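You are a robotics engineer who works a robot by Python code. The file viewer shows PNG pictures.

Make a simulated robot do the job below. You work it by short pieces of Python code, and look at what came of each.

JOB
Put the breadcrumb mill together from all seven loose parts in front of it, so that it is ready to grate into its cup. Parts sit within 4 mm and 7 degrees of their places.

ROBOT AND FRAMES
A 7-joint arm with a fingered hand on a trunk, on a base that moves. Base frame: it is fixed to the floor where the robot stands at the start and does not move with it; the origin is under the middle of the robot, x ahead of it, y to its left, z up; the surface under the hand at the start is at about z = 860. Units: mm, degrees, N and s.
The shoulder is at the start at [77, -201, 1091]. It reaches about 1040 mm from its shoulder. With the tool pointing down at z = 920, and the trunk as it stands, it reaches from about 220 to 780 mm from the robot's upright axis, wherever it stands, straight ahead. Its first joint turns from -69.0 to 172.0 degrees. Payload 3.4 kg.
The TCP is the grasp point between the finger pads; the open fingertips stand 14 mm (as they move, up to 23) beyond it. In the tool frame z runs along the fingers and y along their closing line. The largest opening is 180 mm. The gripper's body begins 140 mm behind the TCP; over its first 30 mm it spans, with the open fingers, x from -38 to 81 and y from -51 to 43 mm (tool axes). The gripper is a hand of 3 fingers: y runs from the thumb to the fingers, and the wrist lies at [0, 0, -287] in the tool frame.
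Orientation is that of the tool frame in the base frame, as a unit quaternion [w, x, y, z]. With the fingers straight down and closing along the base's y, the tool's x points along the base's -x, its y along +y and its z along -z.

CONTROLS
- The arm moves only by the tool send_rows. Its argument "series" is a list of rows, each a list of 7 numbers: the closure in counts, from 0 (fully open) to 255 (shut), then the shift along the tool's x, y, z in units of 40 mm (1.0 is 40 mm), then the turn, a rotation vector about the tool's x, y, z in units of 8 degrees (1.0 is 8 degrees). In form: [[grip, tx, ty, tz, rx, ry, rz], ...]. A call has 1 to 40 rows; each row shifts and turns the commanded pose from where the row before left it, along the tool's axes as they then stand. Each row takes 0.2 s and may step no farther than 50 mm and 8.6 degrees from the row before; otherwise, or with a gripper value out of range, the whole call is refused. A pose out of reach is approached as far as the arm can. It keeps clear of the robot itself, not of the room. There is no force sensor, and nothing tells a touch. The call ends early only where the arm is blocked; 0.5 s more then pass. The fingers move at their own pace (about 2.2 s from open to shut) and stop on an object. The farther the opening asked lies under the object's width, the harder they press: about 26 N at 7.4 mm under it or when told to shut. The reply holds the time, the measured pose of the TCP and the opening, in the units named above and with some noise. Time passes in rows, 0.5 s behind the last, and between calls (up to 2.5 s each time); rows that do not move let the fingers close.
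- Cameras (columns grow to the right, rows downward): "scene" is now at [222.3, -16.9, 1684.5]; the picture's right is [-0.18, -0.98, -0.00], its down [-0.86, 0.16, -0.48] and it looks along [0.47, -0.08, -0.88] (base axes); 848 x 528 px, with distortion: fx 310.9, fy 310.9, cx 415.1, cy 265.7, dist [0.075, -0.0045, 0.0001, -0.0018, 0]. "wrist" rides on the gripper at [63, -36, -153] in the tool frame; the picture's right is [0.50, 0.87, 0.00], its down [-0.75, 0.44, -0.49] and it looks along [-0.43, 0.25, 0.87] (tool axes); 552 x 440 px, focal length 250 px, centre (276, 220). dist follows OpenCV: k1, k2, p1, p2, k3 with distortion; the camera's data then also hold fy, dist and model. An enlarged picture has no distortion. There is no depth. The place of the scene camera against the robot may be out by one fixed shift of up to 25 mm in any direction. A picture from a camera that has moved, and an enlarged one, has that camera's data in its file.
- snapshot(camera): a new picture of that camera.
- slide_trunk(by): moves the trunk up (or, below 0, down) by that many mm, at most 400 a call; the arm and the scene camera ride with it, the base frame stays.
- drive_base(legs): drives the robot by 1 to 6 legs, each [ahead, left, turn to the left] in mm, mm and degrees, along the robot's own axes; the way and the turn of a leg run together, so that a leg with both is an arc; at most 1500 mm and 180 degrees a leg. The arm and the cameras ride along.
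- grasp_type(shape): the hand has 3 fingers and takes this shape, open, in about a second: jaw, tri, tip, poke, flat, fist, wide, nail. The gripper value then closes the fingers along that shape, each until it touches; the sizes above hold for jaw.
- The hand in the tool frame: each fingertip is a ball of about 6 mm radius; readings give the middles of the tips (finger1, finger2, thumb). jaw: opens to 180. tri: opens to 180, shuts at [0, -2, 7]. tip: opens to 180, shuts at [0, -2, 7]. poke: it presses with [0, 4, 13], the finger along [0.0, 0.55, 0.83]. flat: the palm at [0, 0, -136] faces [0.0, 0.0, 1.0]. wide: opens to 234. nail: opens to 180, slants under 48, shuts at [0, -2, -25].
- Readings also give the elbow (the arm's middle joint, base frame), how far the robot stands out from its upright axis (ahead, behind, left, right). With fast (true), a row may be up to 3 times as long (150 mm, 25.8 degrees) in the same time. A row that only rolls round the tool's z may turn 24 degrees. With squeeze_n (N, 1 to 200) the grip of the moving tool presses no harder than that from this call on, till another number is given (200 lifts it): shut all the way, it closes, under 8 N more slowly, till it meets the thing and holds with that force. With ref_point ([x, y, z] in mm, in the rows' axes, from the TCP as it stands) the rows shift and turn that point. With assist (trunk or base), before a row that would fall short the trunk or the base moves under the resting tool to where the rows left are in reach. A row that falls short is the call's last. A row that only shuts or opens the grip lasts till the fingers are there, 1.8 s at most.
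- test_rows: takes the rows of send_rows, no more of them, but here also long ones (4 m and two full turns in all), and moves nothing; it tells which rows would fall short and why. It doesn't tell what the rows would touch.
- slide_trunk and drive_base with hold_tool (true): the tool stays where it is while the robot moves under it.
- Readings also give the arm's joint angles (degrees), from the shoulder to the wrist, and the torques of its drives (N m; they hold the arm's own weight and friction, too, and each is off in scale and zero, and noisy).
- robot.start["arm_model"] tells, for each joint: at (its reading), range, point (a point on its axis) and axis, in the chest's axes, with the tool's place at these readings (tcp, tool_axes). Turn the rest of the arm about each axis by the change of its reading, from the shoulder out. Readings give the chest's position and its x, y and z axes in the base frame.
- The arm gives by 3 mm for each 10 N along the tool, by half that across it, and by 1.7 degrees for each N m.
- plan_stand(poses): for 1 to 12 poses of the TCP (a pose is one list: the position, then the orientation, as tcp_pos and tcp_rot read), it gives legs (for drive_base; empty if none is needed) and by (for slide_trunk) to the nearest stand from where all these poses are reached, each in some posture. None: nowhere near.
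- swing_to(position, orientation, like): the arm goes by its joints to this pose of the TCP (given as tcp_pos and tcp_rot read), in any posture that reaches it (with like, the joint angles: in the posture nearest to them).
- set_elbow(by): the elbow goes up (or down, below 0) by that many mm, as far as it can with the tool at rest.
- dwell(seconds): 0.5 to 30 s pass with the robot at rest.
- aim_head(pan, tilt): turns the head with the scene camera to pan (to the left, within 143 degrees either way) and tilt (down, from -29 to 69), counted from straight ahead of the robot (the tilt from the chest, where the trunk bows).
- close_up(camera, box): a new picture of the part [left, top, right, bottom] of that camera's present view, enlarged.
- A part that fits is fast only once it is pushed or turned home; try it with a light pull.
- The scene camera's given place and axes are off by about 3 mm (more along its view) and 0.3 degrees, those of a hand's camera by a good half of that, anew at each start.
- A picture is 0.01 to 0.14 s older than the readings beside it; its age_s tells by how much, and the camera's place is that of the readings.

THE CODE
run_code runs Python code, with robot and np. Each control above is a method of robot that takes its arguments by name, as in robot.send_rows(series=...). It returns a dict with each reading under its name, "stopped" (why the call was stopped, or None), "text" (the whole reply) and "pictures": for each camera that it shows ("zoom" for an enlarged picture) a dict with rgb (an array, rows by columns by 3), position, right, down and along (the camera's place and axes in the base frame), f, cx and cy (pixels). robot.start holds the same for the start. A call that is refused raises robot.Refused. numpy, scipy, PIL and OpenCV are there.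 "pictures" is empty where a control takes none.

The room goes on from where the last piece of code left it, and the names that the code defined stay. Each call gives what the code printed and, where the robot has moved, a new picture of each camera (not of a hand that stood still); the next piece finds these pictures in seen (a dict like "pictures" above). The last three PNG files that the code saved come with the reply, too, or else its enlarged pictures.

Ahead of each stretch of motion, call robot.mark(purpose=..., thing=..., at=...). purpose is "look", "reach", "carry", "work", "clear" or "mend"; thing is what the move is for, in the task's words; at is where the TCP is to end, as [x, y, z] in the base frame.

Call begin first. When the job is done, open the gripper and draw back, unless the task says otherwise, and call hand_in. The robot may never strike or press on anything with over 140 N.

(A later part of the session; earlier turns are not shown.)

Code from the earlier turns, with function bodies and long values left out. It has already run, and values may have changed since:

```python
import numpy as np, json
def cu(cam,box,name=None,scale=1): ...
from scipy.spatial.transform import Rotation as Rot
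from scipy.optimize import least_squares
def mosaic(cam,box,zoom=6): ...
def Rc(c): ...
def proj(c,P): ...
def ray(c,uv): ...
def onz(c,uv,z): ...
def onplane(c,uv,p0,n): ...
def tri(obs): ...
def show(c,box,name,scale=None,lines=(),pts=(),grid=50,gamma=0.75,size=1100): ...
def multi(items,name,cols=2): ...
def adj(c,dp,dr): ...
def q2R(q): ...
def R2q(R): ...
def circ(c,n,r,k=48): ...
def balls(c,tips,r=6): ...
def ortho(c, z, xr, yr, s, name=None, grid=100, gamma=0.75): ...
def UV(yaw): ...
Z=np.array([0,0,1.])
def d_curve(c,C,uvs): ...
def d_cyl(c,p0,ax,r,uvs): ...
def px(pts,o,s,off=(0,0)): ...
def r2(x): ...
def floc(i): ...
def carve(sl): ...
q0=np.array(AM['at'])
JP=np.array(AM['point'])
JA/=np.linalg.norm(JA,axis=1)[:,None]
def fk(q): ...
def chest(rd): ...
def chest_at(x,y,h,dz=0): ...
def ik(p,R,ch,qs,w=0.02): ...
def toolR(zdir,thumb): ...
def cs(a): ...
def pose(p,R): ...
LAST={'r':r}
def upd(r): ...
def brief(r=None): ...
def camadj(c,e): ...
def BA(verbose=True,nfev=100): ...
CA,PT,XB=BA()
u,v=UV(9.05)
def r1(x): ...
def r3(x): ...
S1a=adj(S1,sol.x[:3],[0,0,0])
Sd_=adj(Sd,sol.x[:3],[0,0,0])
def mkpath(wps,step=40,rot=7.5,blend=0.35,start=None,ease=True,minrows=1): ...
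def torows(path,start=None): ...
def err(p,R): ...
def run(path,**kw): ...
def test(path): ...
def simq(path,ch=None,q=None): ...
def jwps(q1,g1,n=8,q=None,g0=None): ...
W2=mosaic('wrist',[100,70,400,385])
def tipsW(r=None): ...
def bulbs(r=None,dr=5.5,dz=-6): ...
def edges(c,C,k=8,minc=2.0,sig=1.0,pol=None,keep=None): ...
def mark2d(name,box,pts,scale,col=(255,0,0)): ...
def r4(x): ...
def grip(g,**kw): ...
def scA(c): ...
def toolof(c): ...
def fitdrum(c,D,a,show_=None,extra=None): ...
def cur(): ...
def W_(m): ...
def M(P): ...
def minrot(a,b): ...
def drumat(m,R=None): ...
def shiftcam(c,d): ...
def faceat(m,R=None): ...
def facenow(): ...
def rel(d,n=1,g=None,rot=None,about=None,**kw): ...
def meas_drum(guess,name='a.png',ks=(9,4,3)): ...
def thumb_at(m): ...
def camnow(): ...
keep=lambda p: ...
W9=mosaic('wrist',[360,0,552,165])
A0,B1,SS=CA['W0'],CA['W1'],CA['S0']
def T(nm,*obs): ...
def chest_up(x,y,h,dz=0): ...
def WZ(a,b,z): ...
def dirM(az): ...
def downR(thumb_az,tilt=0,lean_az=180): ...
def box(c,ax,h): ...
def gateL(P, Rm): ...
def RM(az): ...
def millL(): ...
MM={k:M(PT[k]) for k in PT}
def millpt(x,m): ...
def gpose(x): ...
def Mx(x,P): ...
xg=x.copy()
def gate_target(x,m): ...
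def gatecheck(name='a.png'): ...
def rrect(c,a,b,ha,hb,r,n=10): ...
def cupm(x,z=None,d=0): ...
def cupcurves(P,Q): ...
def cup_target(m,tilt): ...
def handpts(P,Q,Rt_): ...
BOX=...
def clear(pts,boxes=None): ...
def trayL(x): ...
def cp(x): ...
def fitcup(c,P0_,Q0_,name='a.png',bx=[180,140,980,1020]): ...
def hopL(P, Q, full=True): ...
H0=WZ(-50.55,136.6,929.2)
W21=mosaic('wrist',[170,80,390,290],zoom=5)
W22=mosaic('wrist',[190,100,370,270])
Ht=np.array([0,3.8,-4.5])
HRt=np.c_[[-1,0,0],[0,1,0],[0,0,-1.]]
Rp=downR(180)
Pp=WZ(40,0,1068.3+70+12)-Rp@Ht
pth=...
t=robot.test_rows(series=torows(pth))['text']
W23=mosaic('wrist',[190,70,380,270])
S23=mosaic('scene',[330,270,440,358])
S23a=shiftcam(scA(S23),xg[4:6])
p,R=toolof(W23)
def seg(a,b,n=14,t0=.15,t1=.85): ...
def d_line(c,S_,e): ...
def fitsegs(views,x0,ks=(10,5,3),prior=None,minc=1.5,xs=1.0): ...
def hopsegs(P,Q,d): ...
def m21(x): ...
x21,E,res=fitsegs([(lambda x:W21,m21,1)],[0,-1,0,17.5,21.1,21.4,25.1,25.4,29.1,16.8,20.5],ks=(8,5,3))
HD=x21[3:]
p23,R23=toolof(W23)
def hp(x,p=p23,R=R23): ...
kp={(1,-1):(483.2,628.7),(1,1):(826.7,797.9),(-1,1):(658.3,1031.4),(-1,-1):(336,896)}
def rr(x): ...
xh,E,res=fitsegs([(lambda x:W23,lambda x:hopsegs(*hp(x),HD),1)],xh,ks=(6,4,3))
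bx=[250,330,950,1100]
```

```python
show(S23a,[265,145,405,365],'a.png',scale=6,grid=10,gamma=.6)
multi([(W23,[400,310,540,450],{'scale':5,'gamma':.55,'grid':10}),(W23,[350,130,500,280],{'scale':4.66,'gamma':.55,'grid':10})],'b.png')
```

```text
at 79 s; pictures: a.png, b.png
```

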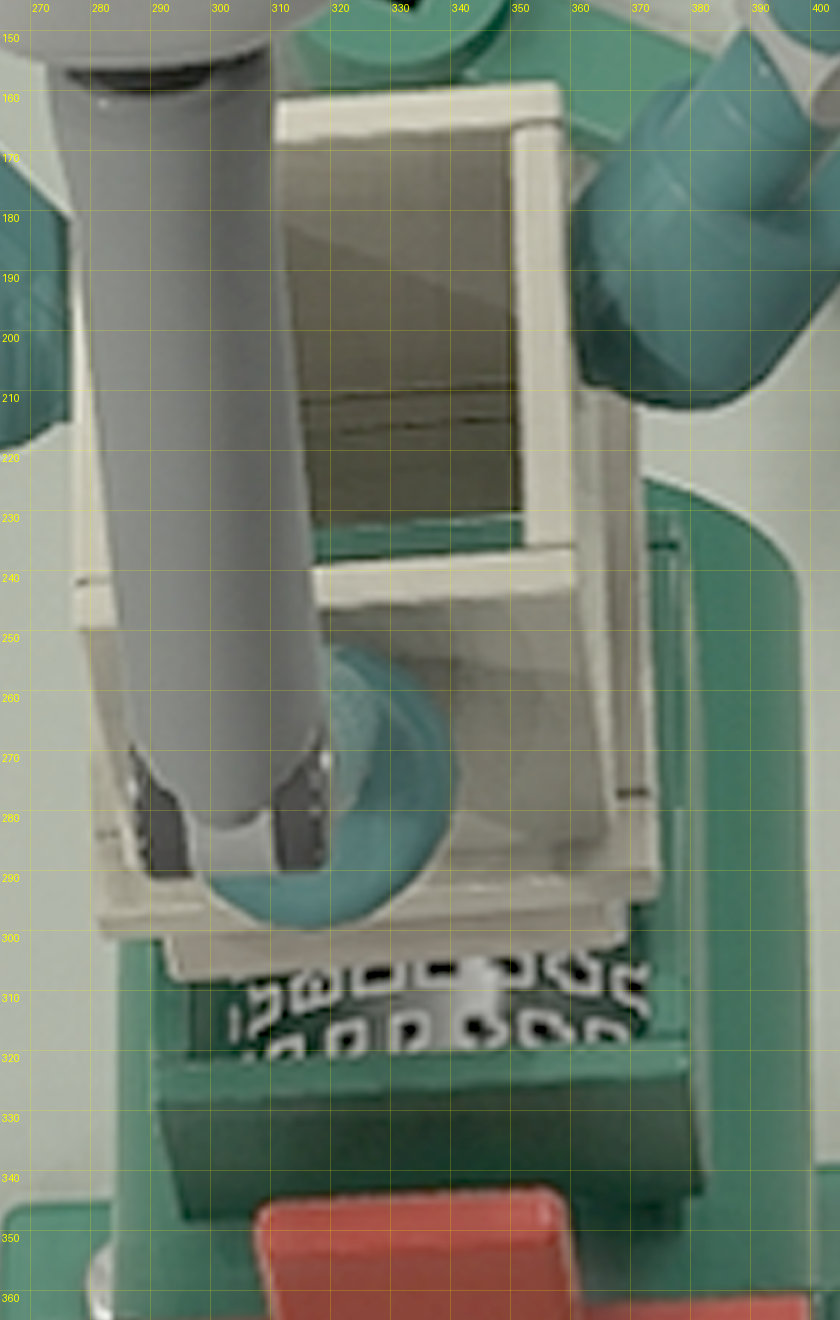

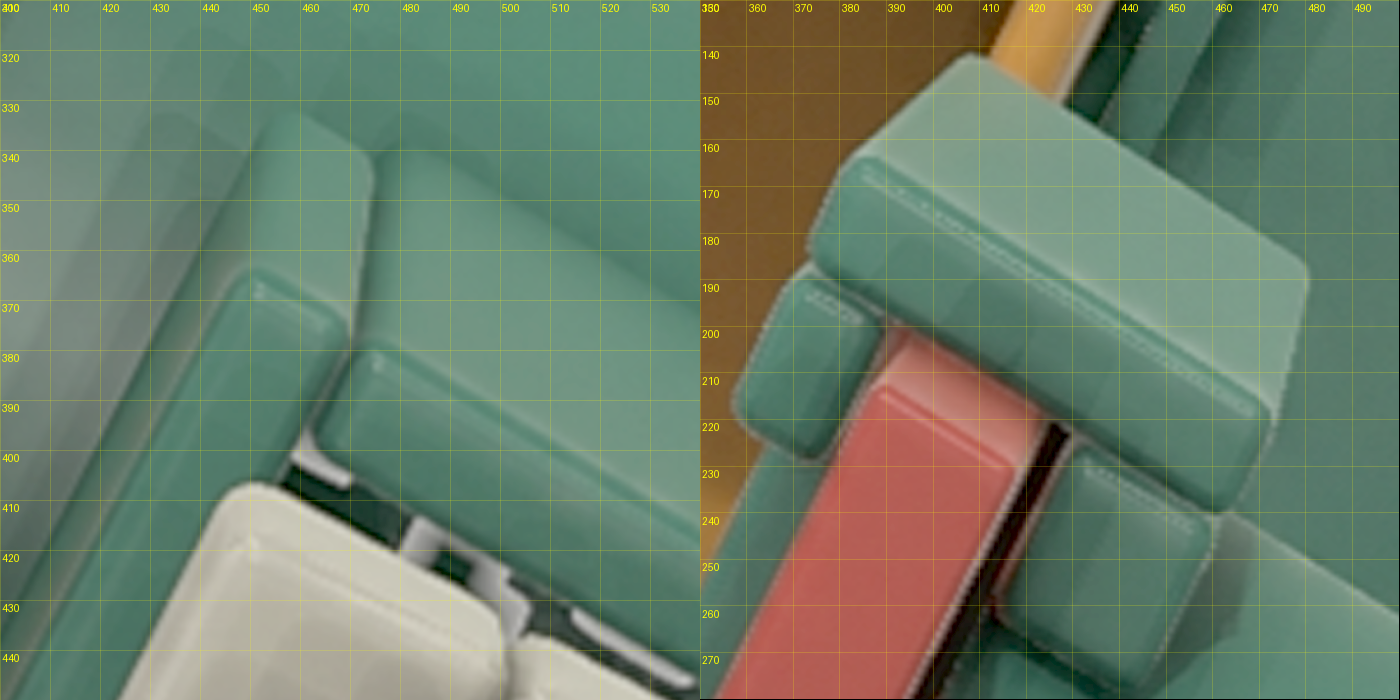

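```python
MM['thoNR']=np.array([12.3,-24.2,58.1])
def joint_hop(Wc,Sc,xh0,mW,mS,hS,E):
    p,R=toolof(Wc)
    def hpose(x): return hp(x[:6],p,R)
    def rr(x):
        sc=x[6];P,Q=hpose(x);xm=x[7:11];Sx=shiftcam(Sc,x[11:13]);o=[]
        for S_,e in zip(hopsegs(P,Q*sc,HD),E):
            if len(e):o+=list(d_line(Wc,S_,e)*.4)
        for k,uv in mW.items():o+=list((proj(Wc,millpt(xm,MM[k]))[0]-uv)/1.5)
        for k,uv in mS.items():o+=list((proj(Sx,millpt(xm,MM[k]))[0]-uv)/.6)
        for m,uv in hS:o+=list((proj(Sx,P+Q@np.array(m)*sc)[0]-uv)/.6)
        return np.r_[o,(sc-.99)/.01,xm[2]/2,xm[3]/.3]
    s=least_squares(rr,np.r_[xh0,1,np.zeros(6)],loss='soft_l1',x_scale=np.r_[np.ones(6),.01,np.ones(6)]);x=s.x;print(x,x[6].round(3),'\n',s.fun[-2*(len(mW)+len(mS)+len(hS))-3:].round(1))
    P,Q=hpose(x);xm=x[7:11];print('spigot end',Mx(xm,P+Q@[0,0,70*x[6]]),'top',Mx(xm,P),'axes\n',RM(xm[3]).T@Q)
    return x
ia,ib,oa,ob,fa,fb,sa,sb=HD
hS=[((-oa,ob,0),(358.2,158.8)),((-oa,-ob,0),(361,243.2)),((oa,-ob,0),(278,249.8)),((-ia,ib,0),(350.3,165.8)),((-ia,-ib,0),(352.3,236.5)),((25.6,-29.4,50.5),(281.7,301.7)),((-25.6,-29.4,50.5),(375.2,294.5)),((20.8,-24.5,70),(293.7,308.7)),((-20.8,-24.5,70),(369.7,302.5))]
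xj=joint_hop(W23,S23a,xh,{'thoNL':(450,362.4),'thNL':(461,397.4),'scNL':(543,158),'scFL':(737.5,283.5),'postLF':(436.9,251.2),'postLN':(373.2,208.3)},{'thoNL':(290.8,329.2),'thoNR':(380.2,323.3),'thoFR':(378.8,230.5),'scFR':(427.4,351.2)},hS,E[0])
```

```text
[ 0.42  7.88 -7.05  2.79 -0.03 -1.55  0.99  0.4   0.54 -0.27  0.1   1.19  0.54] 0.992 
 [ 1.1  4.5 -0.6  0.6  0.6 -0.5  0.8 -1.  -0.1 -0.3 -0.6 -0.1  1.8 -2.2 -1.4  0.  -1.9  4.3  1.3  1.6 -0.2 -0.1  0.6 -0.4 -0.  -0.6  0.7  0.2  1.6
  0.2 -1.1 -0.8  0.4 -1.2 -0.4  0.4 -1.6  0.8  0.2 -0.1  0.3]
spigot end [40.87  1.81 73.53] top [ 44.08   2.34 142.88] axes
 [[-0.03  1.   -0.05]
 [ 1.    0.03 -0.01]
 [-0.01 -0.05 -1.  ]]
at 79 s; pictures: none, as the robot has not moved
```

```python
HS=xj[6];xm=xj[7:11].copy();xh=xj[:6].copy()
def hop_target(xm,xh,m):
    a,b=UV(9.05+xm[3]);Q=np.c_[b,a,-Z];Rn=Q@Rot.from_rotvec(np.radians(xh[3:6])).as_matrix().T
    return millpt(xm,m)+Z*70*HS-Rn@xh[:3],Rn
a1=hop_target(xm,xh,(39.8,0.1,66));a2=hop_target(xm,xh,(39.8,0.1,61.5))
run(mkpath([a1+(255,),a2+(255,)],step=5,rot=1),squeeze_n=12)
def thsegs(x):
    L=[]
    def e(a,b,**k):L.append(seg(millpt(x,a),millpt(x,b),**k))
    e((15.3,24.3,58.1),(64,24.3,58.1),t0=.08,t1=.7);e((12.3,24.2,58.1),(12.3,-24,58.1),t0=.08,t1=.45)
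    return L
def hopcheck(xh,xm,name='a.png'):
    Wx=mosaic('wrist',[190,70,380,270]);Sx=mosaic('scene',[330,270,440,358]);Sx['head']=8.9;Sx=shiftcam(scA(Sx),xg[4:6]+xj[11:13]);p,R=toolof(Wx)
    xh2,E,res=fitsegs([(lambda x:Wx,lambda x:hopsegs(hp(x,p,R)[0],hp(x,p,R)[1]*HS,HD),1)],xh,ks=(12,5,3));print(xh2,res)
    P,Q=hp(xh2,p,R);print('by readings',Mx(xm,P+Q@[0,0,70*HS]))
    multi([(Wx,[340,100,620,450],{'scale':2.5,'gamma':.55,'grid':10}),(Sx,[265,220,405,365],{'scale':6,'gamma':.6,'grid':10})],name)
    return Wx,Sx,xh2,E
W24,S24,xh24,E24=hopcheck(xh,xm)
```

```text
6 rows; err pos(u,v,z) [-0.41 -0.4   0.71] rot(u,v,z) [0.04 0.17 0.1 ]
t 80.3 tcp [554.5, 112.3, 1133.9] [0.014, 0.658, 0.753, 0.017] w 44.2 
 tips [[25.9, 15.2, 7.2], [-25.7, 16.6, 7.6], [0.0, -24.3, 6.1]] 
 q [92.3, 18.7, -95.1, 109.3, 87.9, -85.2, 92.1] tau [32.6, -0.96, 10.8, -0.86, -0.62, -0.1, -0.13] 
 elbow [500.0, -252.3, 1449.3] base [60.0, -21.0, 8.9] chest [67.6, -25.7, 1436.8] [-543.0, 0.0]
[ 0.48  7.02 -6.58  0.57 -0.01 -1.96] [[0.1, 0.0, 0.4, 0.1, 0.0, 0.2, -0.5, -0.2, -0.0, -0.0, -0.0, 0.0]]
by readings [41.06 -0.16 61.73]
at 80 s; pictures: scene, wrist, a.png
```

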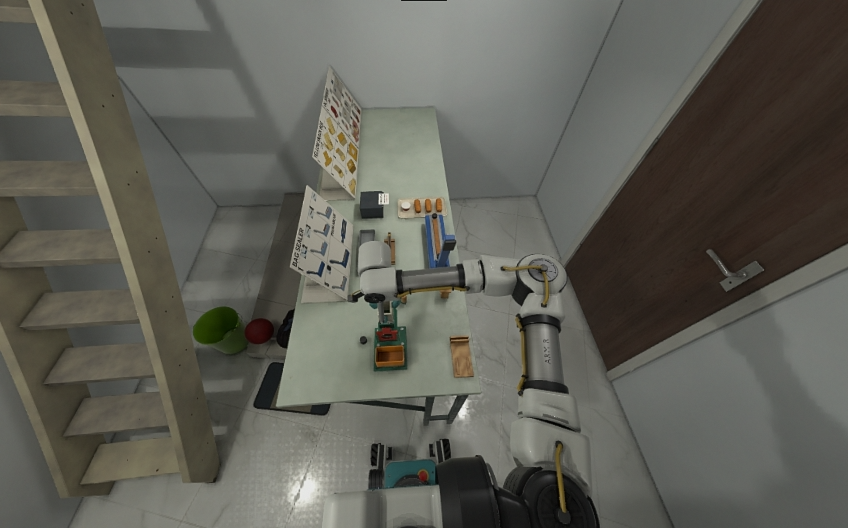

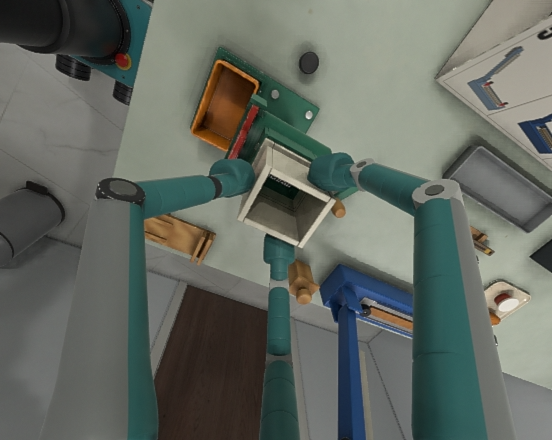

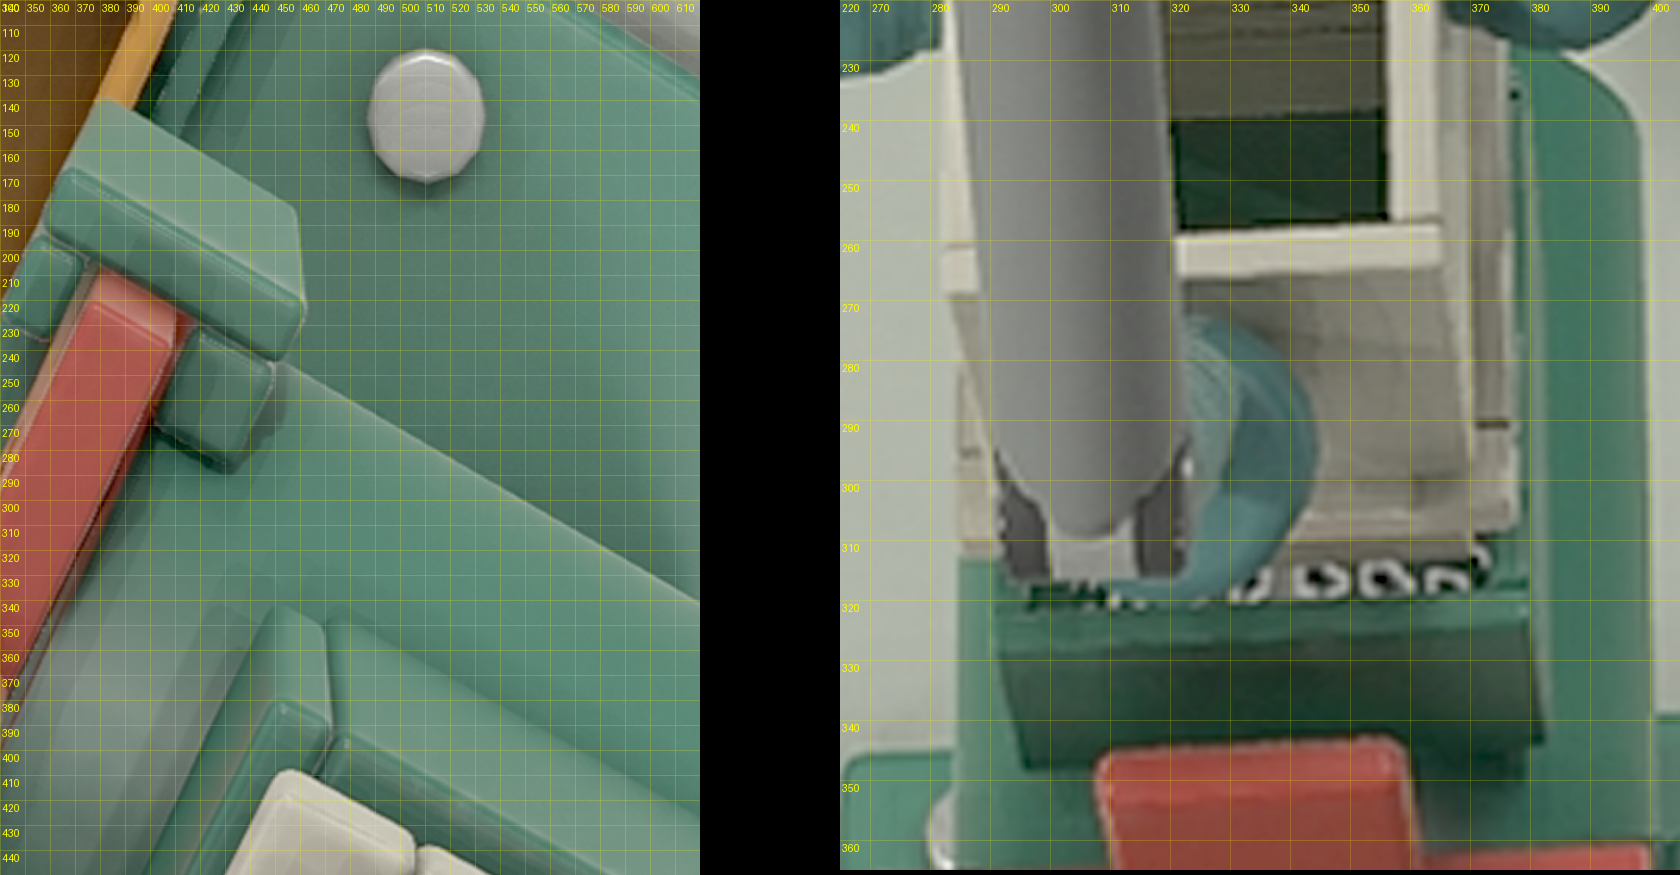

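```python
hS=[((-oa,-ob,0),(365.2,264)),((oa,-ob,0),(282,268.8)),((-ia,-ib,0),(356.7,256.5)),((25.6,-29.4,50.5),(285,313.3)),((-25.6,-29.4,50.5),(378.3,308.3)),((-20.8,-24.5,70),(370.8,312.8))]
xj2=joint_hop(W24,S24,xh24,{'thoNL':(453.2,378.8),'scNL':(510.4,147.2),'postLF':(426,259.2),'postLN':(357.2,215.2)},{'thoNL':(291,328.7),'thoNR':(380.2,322.8)},hS,E24[0])
```

```text
[ 0.35  7.13 -6.23  0.6  -0.03 -1.98  0.99  0.18 -0.68 -1.78  0.17 -2.59 -1.02] 0.994 
 [-0.   4.2  1.3 -0.6 -0.4 -1.1 -0.1  0.2  1.2 -0.8 -1.8  1.3 -0.1  0.   0.5  0.3  0.8  1.2 -1.1 -0.8 -0.6 -1.9  0.4  0.3  0.4 -0.9  0.6]
spigot end [41.38  0.84 62.72] top [ 38.92   0.82 132.28] axes
 [[-0.01  1.    0.04]
 [ 1.    0.01  0.  ]
 [-0.    0.04 -1.  ]]
at 80 s; pictures: none, as the robot has not moved
```

```python
xm=xj2[7:11].copy();xh=xj2[:6].copy()
pth=[hop_target(xm,xh,m)+(255,) for m in((40,0.1,62),(40,.1,61),(40,.1,59),(40,.1,56.5),(40,.1,53.5),(40,.1,50))]
pth[0]=(pth[0][0],pth[0][1],255)
run(pth)
W25,S25,xh25,E25=hopcheck(xh,xm)
```

```text
6 rows; err pos(u,v,z) [ 1.79 -0.12 -0.06] rot(u,v,z) [ 0.24 -0.25 -0.18]
t 82.0 tcp [556.3, 111.8, 1122.9] [0.003, 0.661, 0.75, 0.007] w 43.3 
 tips [[25.9, 15.2, 7.2], [-25.7, 16.6, 7.6], [-0.3, -24.7, 7.0]] 
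 q [91.0, 18.5, -95.2, 107.4, 88.5, -84.9, 90.8] tau [32.5, -1.28, 10.94, -0.68, -0.7, -0.07, -0.2] 
 elbow [498.3, -248.5, 1443.8] base [60.0, -21.0, 8.9] chest [67.7, -25.7, 1436.8] [-543.0, 0.0]
[ 0.45  6.98 -6.46  0.3  -0.   -2.01] [[0.1, 0.1, 0.4, 0.2, 0.1, 0.2, -0.5, -0.2, -0.1, -0.0, 0.0, 0.0]]
by readings [42.28  0.35 50.2 ]
at 82 s; pictures: scene, wrist, a.png
```

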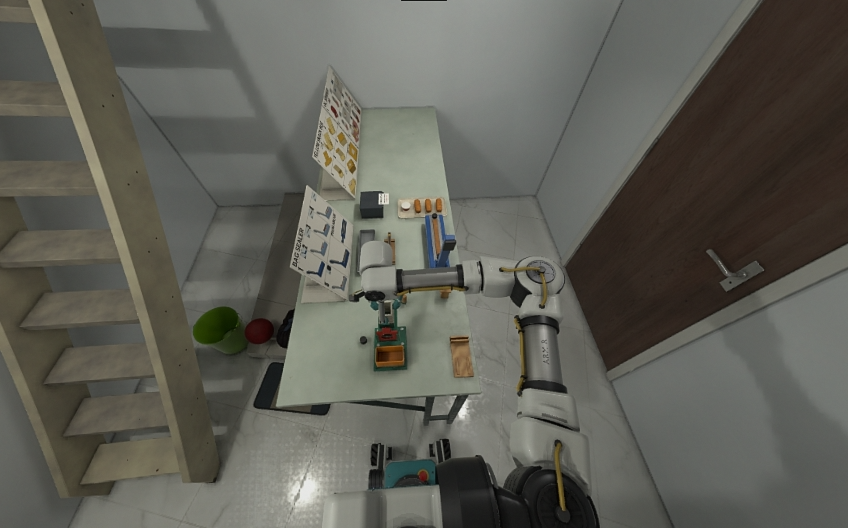

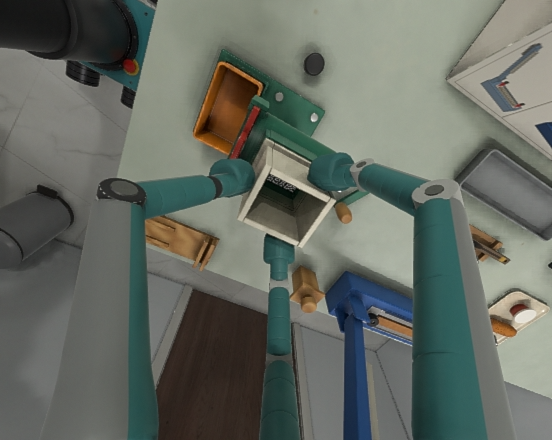

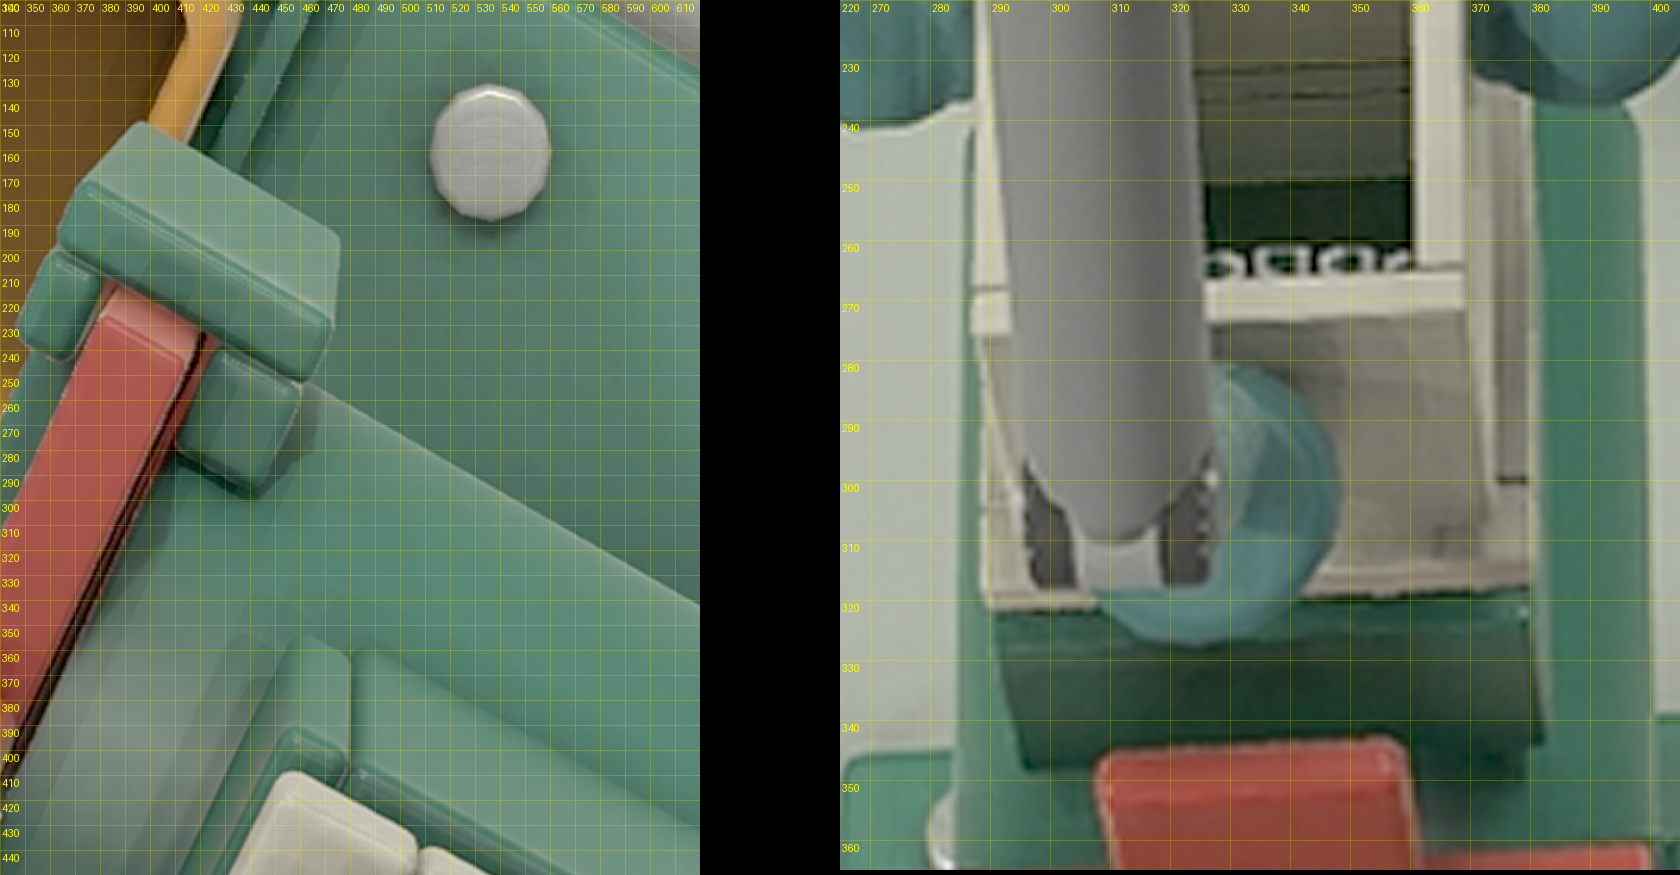

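```python
p,R=cur();q=p-Z*13.5-u*.5
robot.mark(purpose='carry',thing='hopper',at=[float(a) for a in q])
run([(p-Z*3,R,255),(p-Z*7-u*.3,R,255),(p-Z*10.5-u*.5,R,255),(q,R,255)])
print('moved',M(cur()[0])-M(p))
robot.mark(purpose='clear',thing='hopper',at=[float(a) for a in q])
grip(160)
W26,S26,xh26,E26=hopcheck(xh25,xm)
```

```text
4 rows; err pos(u,v,z) [-2.05 -0.34  5.01] rot(u,v,z) [ 0.1  -0.04 -0.02]
t 83.1 tcp [557.1, 111.1, 1113.1] [0.003, 0.662, 0.75, 0.009] w 43.3 
 tips [[25.3, 15.5, 6.4], [-25.7, 16.6, 7.6], [0.1, -22.4, 6.6]] 
 q [90.2, 18.5, -95.7, 107.4, 87.4, -84.3, 90.9] tau [26.78, -2.09, 6.91, -0.1, -0.06, 0.13, -0.12] 
 elbow [493.6, -253.4, 1432.9] base [60.1, -21.0, 8.9] chest [66.5, -26.4, 1436.1] [-543.0, 0.0]
moved [-2.55 -0.34 -8.49]
t 84.5 tcp [555.3, 111.4, 1108.9] [0.002, 0.662, 0.75, 0.007] w 66.0 
 tips [[33.9, 19.6, 8.0], [-35.2, 21.2, 8.2], [0.1, -39.9, 8.1]] 
 q [89.9, 18.5, -96.0, 107.3, 87.2, -84.1, 90.9] tau [33.18, -0.5, 10.25, 0.28, -0.54, -0.13, -0.23] 
 elbow [499.3, -252.9, 1429.7] base [60.0, -21.0, 8.9] chest [66.5, -25.5, 1435.5] [-543.0, 0.0]
[-2.62  9.23  0.44  1.44  1.34 -2.65] [[1.4, -0.4, 1.5, 1.9, -0.2, -0.9, 0.3, -0.3, 0.9, 0.4, 0.2, 0.6]]
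by readings [41.47 -1.3  31.34]
at 85 s; pictures: scene, wrist, a.png
```

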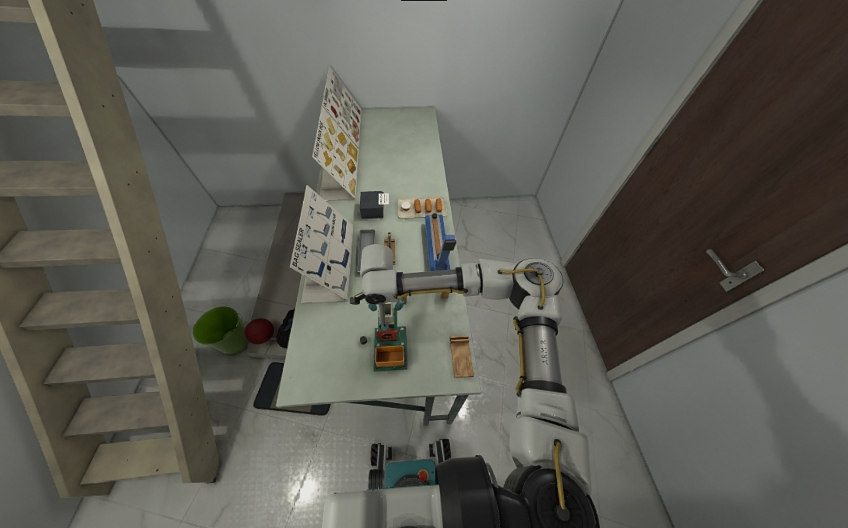

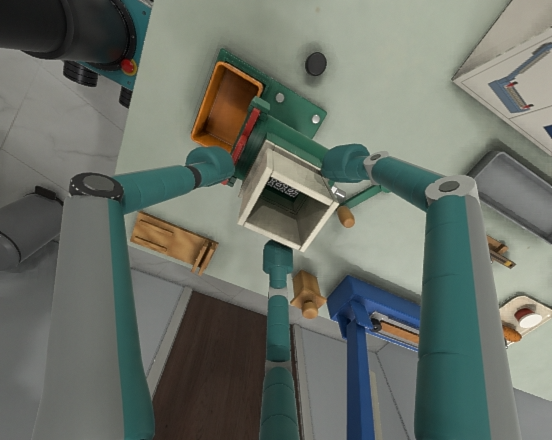

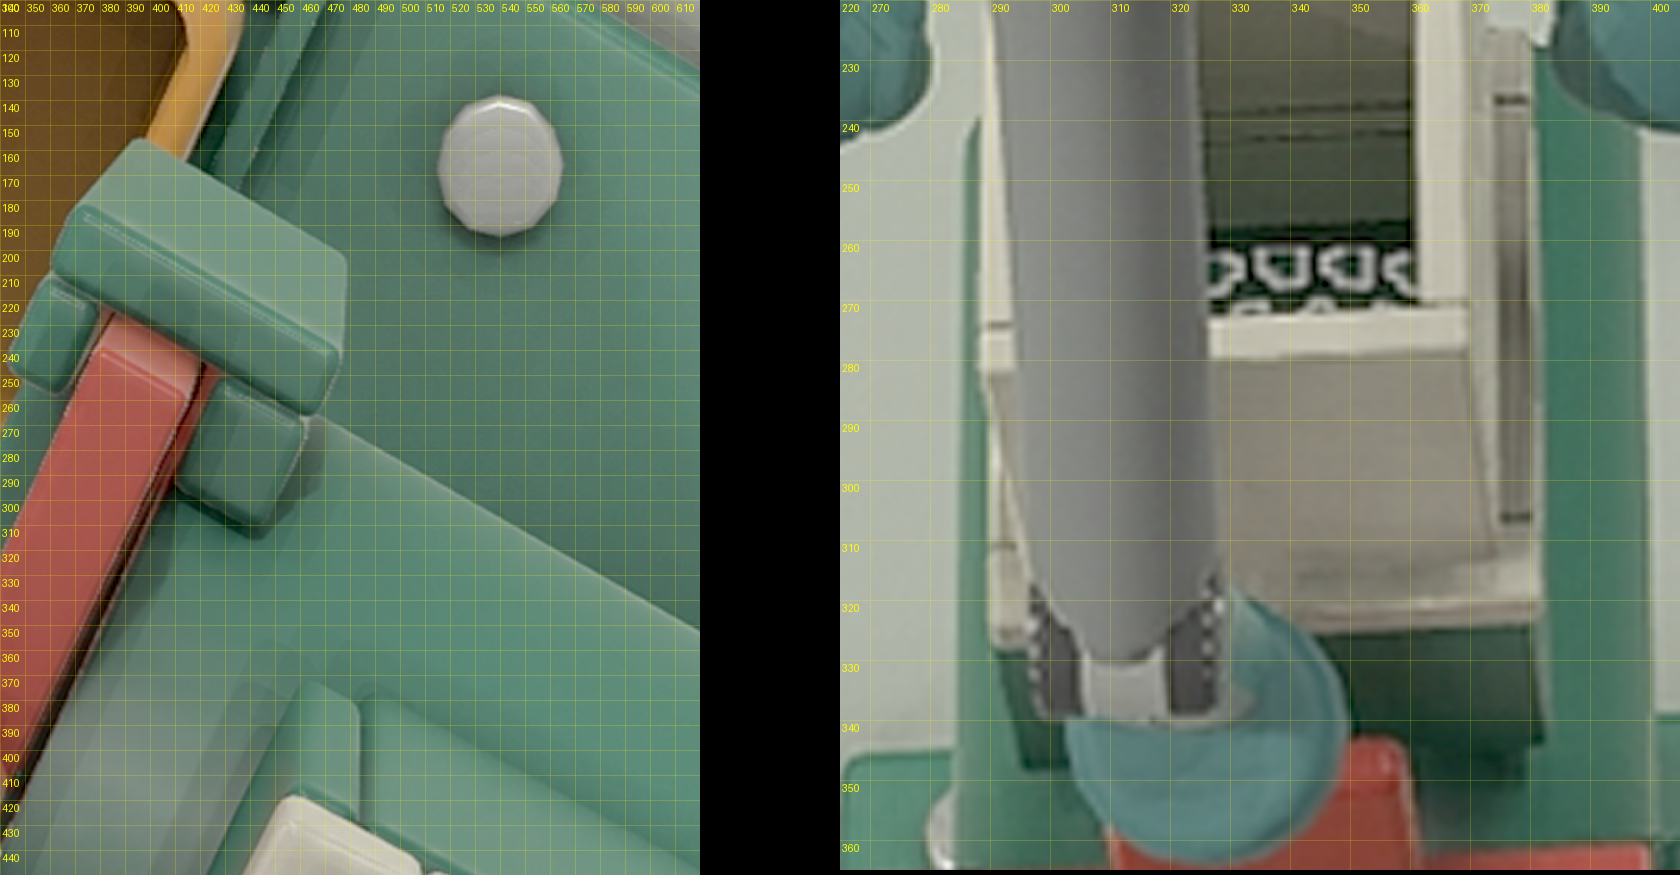

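```python
W27=mosaic('wrist',[280,255,420,440]);S27=mosaic('scene',[400,200,500,305]);S27['head']=8.9;S27a=shiftcam(scA(S27),xg[4:6])
puL=box(WZ(230,-232,860+34),[dirM(-5),dirM(85),Z],[20.3,16.3,34])
multi([(W27,[0,0,840,1110],{'size':1000,'grid':50,'lines':puL}),(S27a,[100,0,500,630],{'size':1000,'grid':50,'lines':puL,'pts':[PT[k] for k in('seL','seR','spL','spLb','pk')]})],'a.png')
print(M(W27['position']))
```

```text
[ -2.96  62.07 252.15]
at 85 s; pictures: a.png
```

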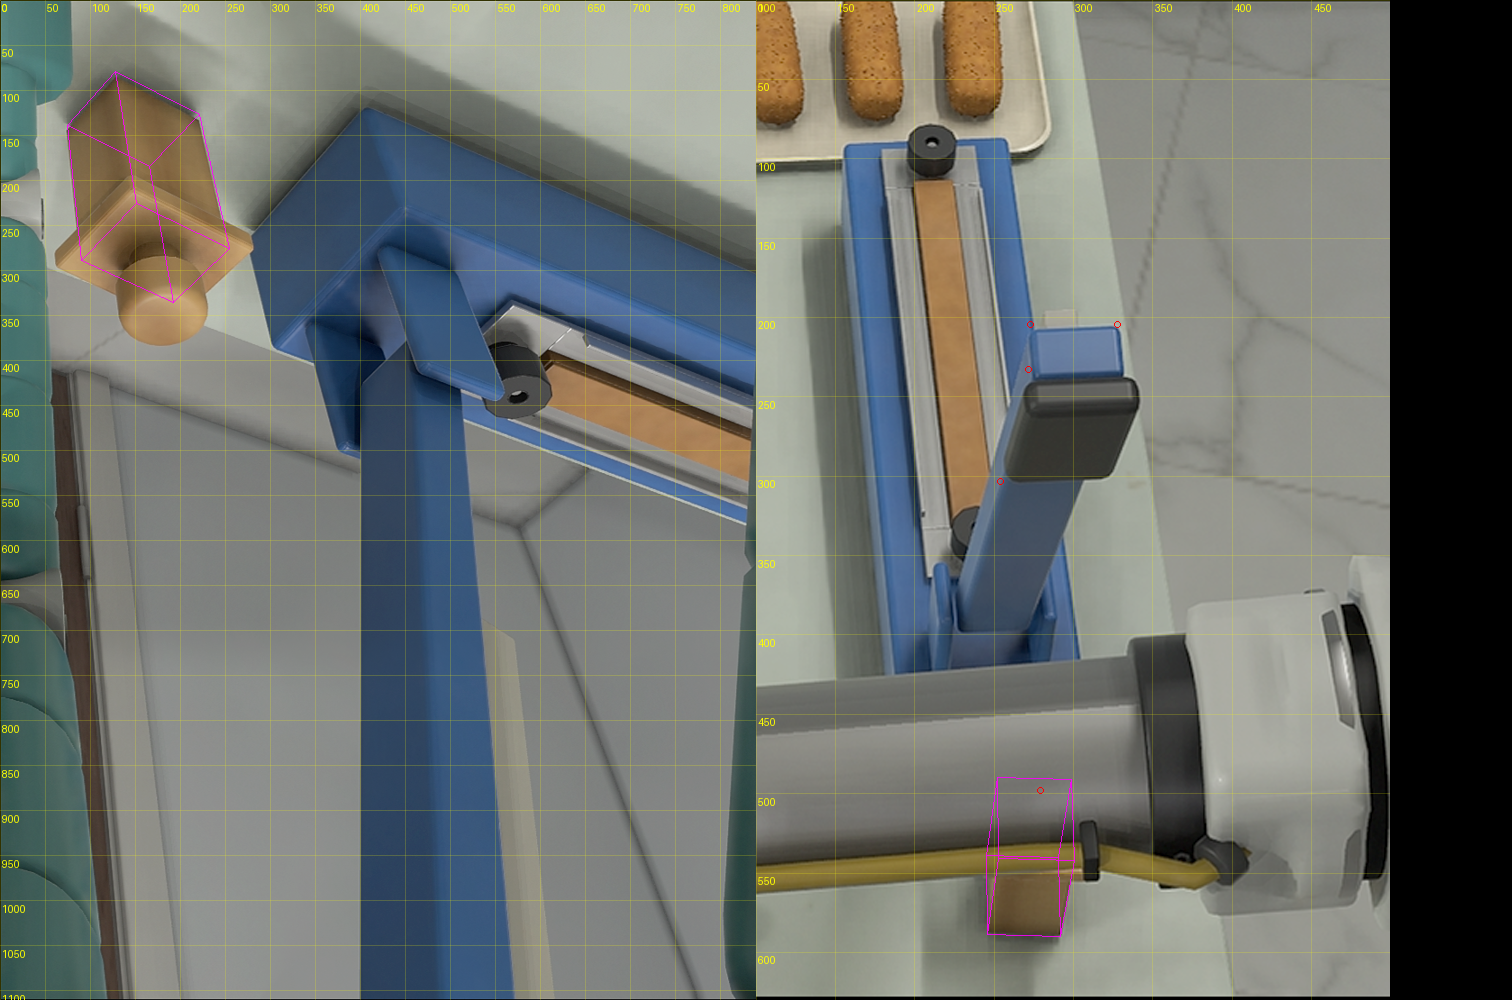

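```python
for vv in(-205,):
    for uv in((455,440),(462,700),(478,1100)):
        P=onplane(W27,uv,WZ(0,vv,0),v);print('near-left edge',M(P)[:2],P[2].round())
for uv in((400,430),(400,700),(400,1100)):
    P=onplane(W27,uv,WZ(0,-235,0),v);print('near-right edge',M(P)[:2],P[2].round())
T('seL',(W9,(114,173)),(S1a,(196,78)),(Sd_,(1012,118)),(S27a,(275,208)));T('spL',(W9,(163,195)),(S1a,(198,108)),(Sd_,(1017,148)),(S27a,(270,254)));T('spLb',(W9,(295,355)),(S1a,(190,241)),(Sd_,(1018,243)),(S27a,(259,302)))
T('sh',(W9,(555,692)),(S1a,(172,510)),(S27a,(228,398)))
# wrist housing: overlay on an earlier scene view
Sx=mosaic('scene',[330,215,590,330],zoom=4);Sx['head']=8.9;Sx=scA(Sx)
cp_,cR_=chest(LAST['r']);qq=np.array(LAST['r']['joint angles']);pp,RR,JJ=fk(qq);JJ=cp_+JJ@cR_.T;wr=cur()[0]+cur()[1]@[0,0,-287];el=np.array(LAST['r']['elbow'])
show(Sx,[0,0,1040,460],'a.png',lines=balls(Sx,[wr],50)+balls(Sx,[wr],80)+balls(Sx,[el],50)+balls(Sx,[el],80)+[np.array([wr,el])],size=1400,grid=0)
```

```text
near-left edge [ 302.25 -205.  ] 979.0
near-left edge [ 274.95 -205.  ] 1059.0
near-left edge [ 249.06 -205.  ] 1140.0
near-right edge [ 313.29 -235.  ] 951.0
near-right edge [ 284.1 -235. ] 1042.0
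near-right edge [ 256.22 -235.  ] 1129.0
seL [ 237.23 -205.44 1247.66] [3.65, 3.73, 0.97, 1.13]
spL [ 207.28 -199.72 1248.53] [5.96, 4.52, 4.26, 2.74]
spLb [ 225.4  -199.57 1178.07] [3.3, 3.44, 1.43, 1.87]
sh [ 308.3  -203.68  957.62] [3.74, 3.69, 1.2]
at 85 s; pictures: a.png
```

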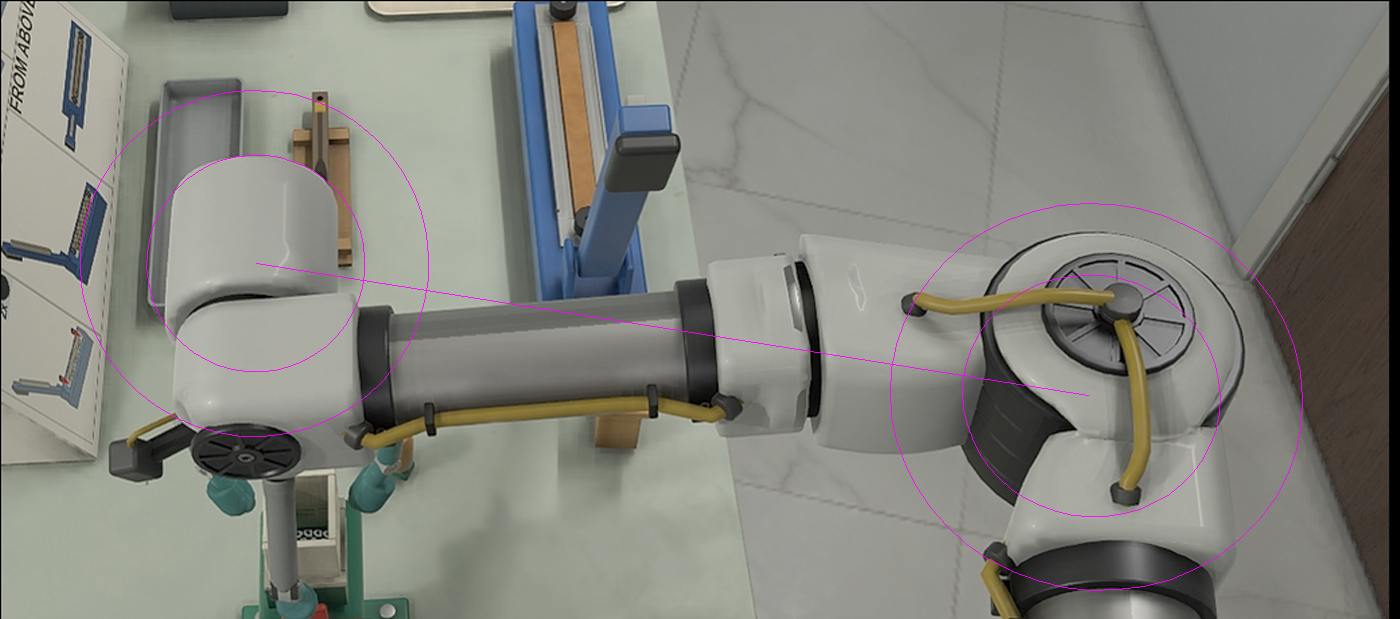

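```python
def closest(p1,d1,p2,d2):
    t=np.linalg.lstsq(np.c_[d1,-d2],p2-p1,rcond=None)[0];return p1+d1*t[0]
W5e=closest(JP[4],JA[4],JP[5],JA[5]);W7e=closest(JP[6],JA[6],JP[5],JA[5]);print(W5e,W7e,np.linalg.norm(W5e-W7e))
def armpts(q,ch):
    R=np.eye(3);t=np.zeros(3);Tf=[]
    for i in range(7):
        Ri=Rot.from_rotvec(JA[i]*np.radians(q[i]-q0[i])).as_matrix();t=t+R@(JP[i]-Ri@JP[i]);R=R@Ri;Tf.append((R,t))
    f=lambda i,p:ch[0]+ch[1]@(Tf[i][0]@p+Tf[i][1])
    sh,el,f0,f1,w=f(1,JP[2]),f(2,JP[3]),f(3,JP[4]),f(4,W5e),f(5,W7e)
    o=[np.r_[sh+(el-sh)*s,55] for s in np.linspace(0,1,8)]+[np.r_[el,78]]+[np.r_[f0+(f1-f0)*s,45] for s in np.linspace(0,1,9)]+[np.r_[f1,55],np.r_[w,52]]
    return np.array(o)
SEAL=np.array([WZ(313-0.33*(z-979)-(8 if z>1175 else 0),vv,z) for z in np.arange(940,1246,8) for vv in(-229,-211)])
def sealclear(pts):
    d=np.linalg.norm(pts[:,None,:3]-SEAL[None],axis=2)-pts[:,3:4]-14;return round(float(d.min())),int(d.min(1).argmin())
def pusherL(P,Q):
    # P: top of the knob, Q: long way, short way, up
    return [circ(P-Q[:,2]*2,Q[:,2],14.5),circ(P-Q[:,2]*11.5,Q[:,2],14.5)]+box(P-Q[:,2]*26.5,Q.T,[26.5,22.3,2.5])+box(P-Q[:,2]*62.5,Q.T,[20.3,16.3,33.5])
PK=WZ(230,-232,956);PQ=RM(-5)
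multi([(W9,[710,580,1060,890],{'grid':0,'lines':pusherL(PK,PQ)}),(A0,[80,1130,360,1410],{'grid':0,'lines':pusherL(PK,PQ)}),(W27,[20,60,350,400],{'grid':0,'lines':pusherL(PK,PQ)}),(W2,[580,100,920,400],{'grid':0,'lines':pusherL(PK,PQ)})],'a.png')
```

```text
[252.14  91.62 498.24] [316.9   84.71 511.2 ] 66.4004976738047
at 85 s; pictures: a.png
```

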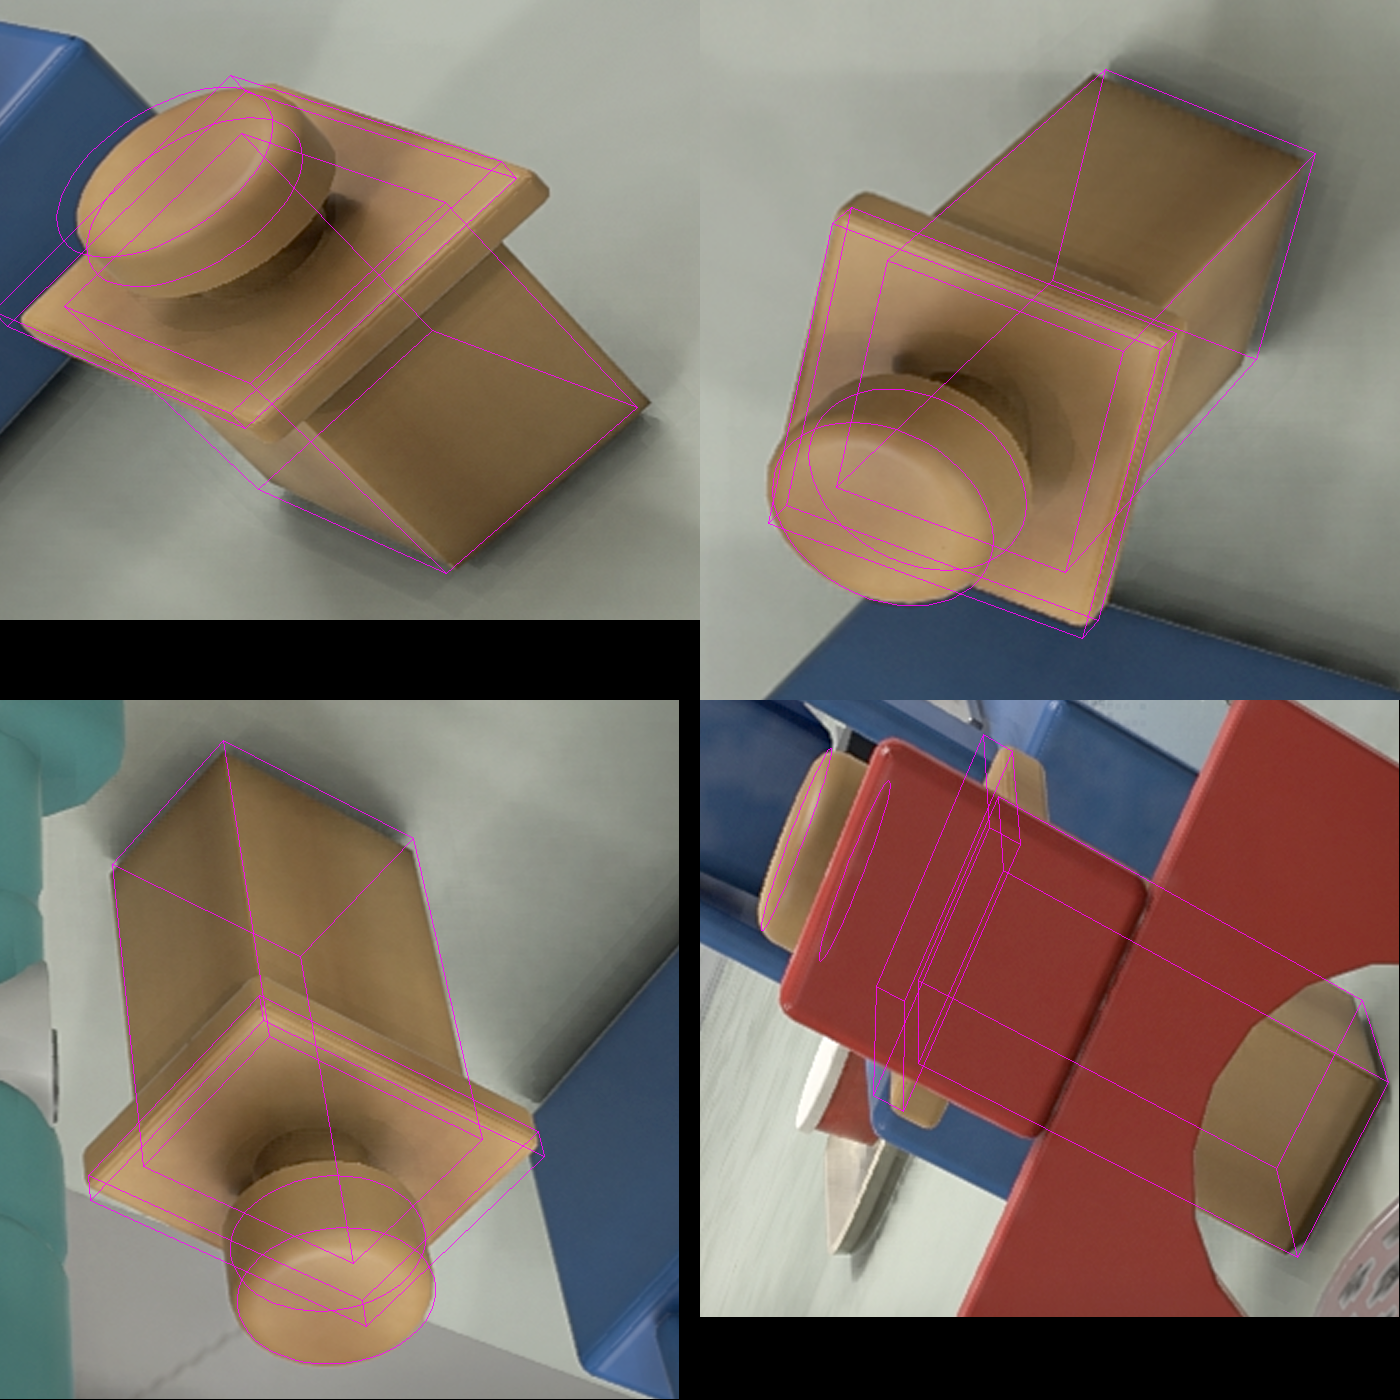

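```python
BOX['hopper']=((11,69.5),(-26,26),(1068,1119))
def pusherL(P,Q):
    return [circ(P-Q[:,2]*2.5,Q[:,2],14.9),circ(P-Q[:,2]*15,Q[:,2],14.9)]+box(P-Q[:,2]*30.5,Q.T,[26.5,22.3,2.8])+box(P-Q[:,2]*64.8,Q.T,[20.3,16.3,31.5])
PK=WZ(229.5,-232.3,956.3)
Ru=downR(185,21,185);Pu=PK+dirM(185)*3.3-Z*1.0
p,R=cur();Ppre=Pu-Ru[:,2]*45
pth=mkpath([(p+Z*50,R,165),(WZ(110,-170,1150),downR(183,12,185),195),(Pu-Ru[:,2]*100,Ru,200),(Ppre,Ru,200)],step=32,rot=7,blend=[.4,.5,.5])
def checkpath(pth,ch=None,q=None,boxes=None,verbose=True):
    ch=ch or chest(LAST['r']);out=[]
    for (P,Q,g),(q_,e,J) in zip(pth,simq(pth,ch,q)):
        hp_=handpts(P,Q,6+90*(1-g/255));ap=armpts(q_,ch)
        out.append((clear(hp_,boxes)[:2],clear(ap,boxes)[0],sealclear(hp_),sealclear(ap)))
        if verbose:print(np.r_[M(P)[:2],P[2]].round(),q_.round(),round(e,1),*out[-1])
    return q_
checkpath(pth+[(Pu,Ru,200)]);print(robot.test_rows(series=torows(pth+[(Pu,Ru,200)]))['text'])
```

```text
[  33.   -1. 1126.] [ 91.  19. -95. 107.  89. -85.  90.] 0.0 (0.4, 'hopper') 242.4 (193, 32) (261, 11)
[  38.  -11. 1151.] [ 93.  20. -93. 108.  91. -87.  89.] 0.0 (20.6, 'hopper') 266.2 (180, 32) (269, 19)
[  50.  -38. 1156.] [ 94.  24. -94. 110.  89. -86.  86.] 0.0 (24.1, 'hopper') 268.1 (155, 32) (254, 19)
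[  63.  -66. 1156.] [ 94.  28. -94. 111.  87. -85.  84.] 0.0 (28.8, 'hopper') 266.5 (130, 32) (237, 19)
[  75.  -94. 1154.] [ 94.  31. -95. 113.  85. -84.  81.] 0.0 (44.4, 'hopper') 265.3 (108, 32) (221, 19)
[  89. -121. 1150.] [ 93.  35. -96. 113.  82. -83.  78.] 0.0 (68.2, 'hopper') 263.6 (88, 32) (205, 19)
[ 104. -146. 1143.] [ 93.  38. -97. 114.  80. -81.  74.] 0.0 (94.1, 'hopper') 260.0 (72, 32) (188, 19)
[ 119. -170. 1132.] [ 91.  40. -98. 113.  76. -79.  71.] 0.0 (115.7, 'hopper') 253.6 (62, 32) (170, 19)
[ 136. -190. 1116.] [ 90.  42. -99. 112.  73. -76.  69.] 0.0 (135.9, 'hopper') 244.0 (55, 32) (150, 19)
[ 153. -205. 1096.] [  88.   43. -100.  110.   69.  -72.   67.] 0.0 (149.0, 'hopper') 231.1 (53, 32) (128, 19)
[ 170. -218. 1074.] [  86.   44. -101.  107.   66.  -69.   65.] 0.0 (142.8, 'hopper') 217.9 (48, 75) (107, 19)
[ 186. -229. 1051.] [  84.   44. -102.  104.   63.  -65.   64.] 0.0 (139.8, 'hopper') 205.1 (40, 75) (85, 19)
[ 200. -235. 1024.] [  81.   42. -103.  100.   60.  -62.   63.] 0.0 (136.9, 'hopper') 190.4 (39, 75) (64, 19)
[ 207. -234. 1006.] [  80.   41. -104.   97.   60.  -60.   62.] 0.0 (133.6, 'hopper') 178.5 (34, 78) (52, 19)
[ 210. -234.  997.] [  79.   40. -104.   96.   59.  -59.   62.] 0.0 (132.8, 'hopper') 173.3 (29, 78) (47, 19)
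[ 226. -233.  955.] [  76.   37. -105.   89.   58.  -55.   60.] 0.0 (130.9, 'barrel') 150.5 (13, 78) (31, 19)
every row is in reach
fingertips at the last pose, as now bent (base frame): [[795.0, -49.0, 954.0], [813.0, -116.0, 954.0], [749.0, -96.0, 933.0]]
at 85 s; pictures: scene, wrist
```

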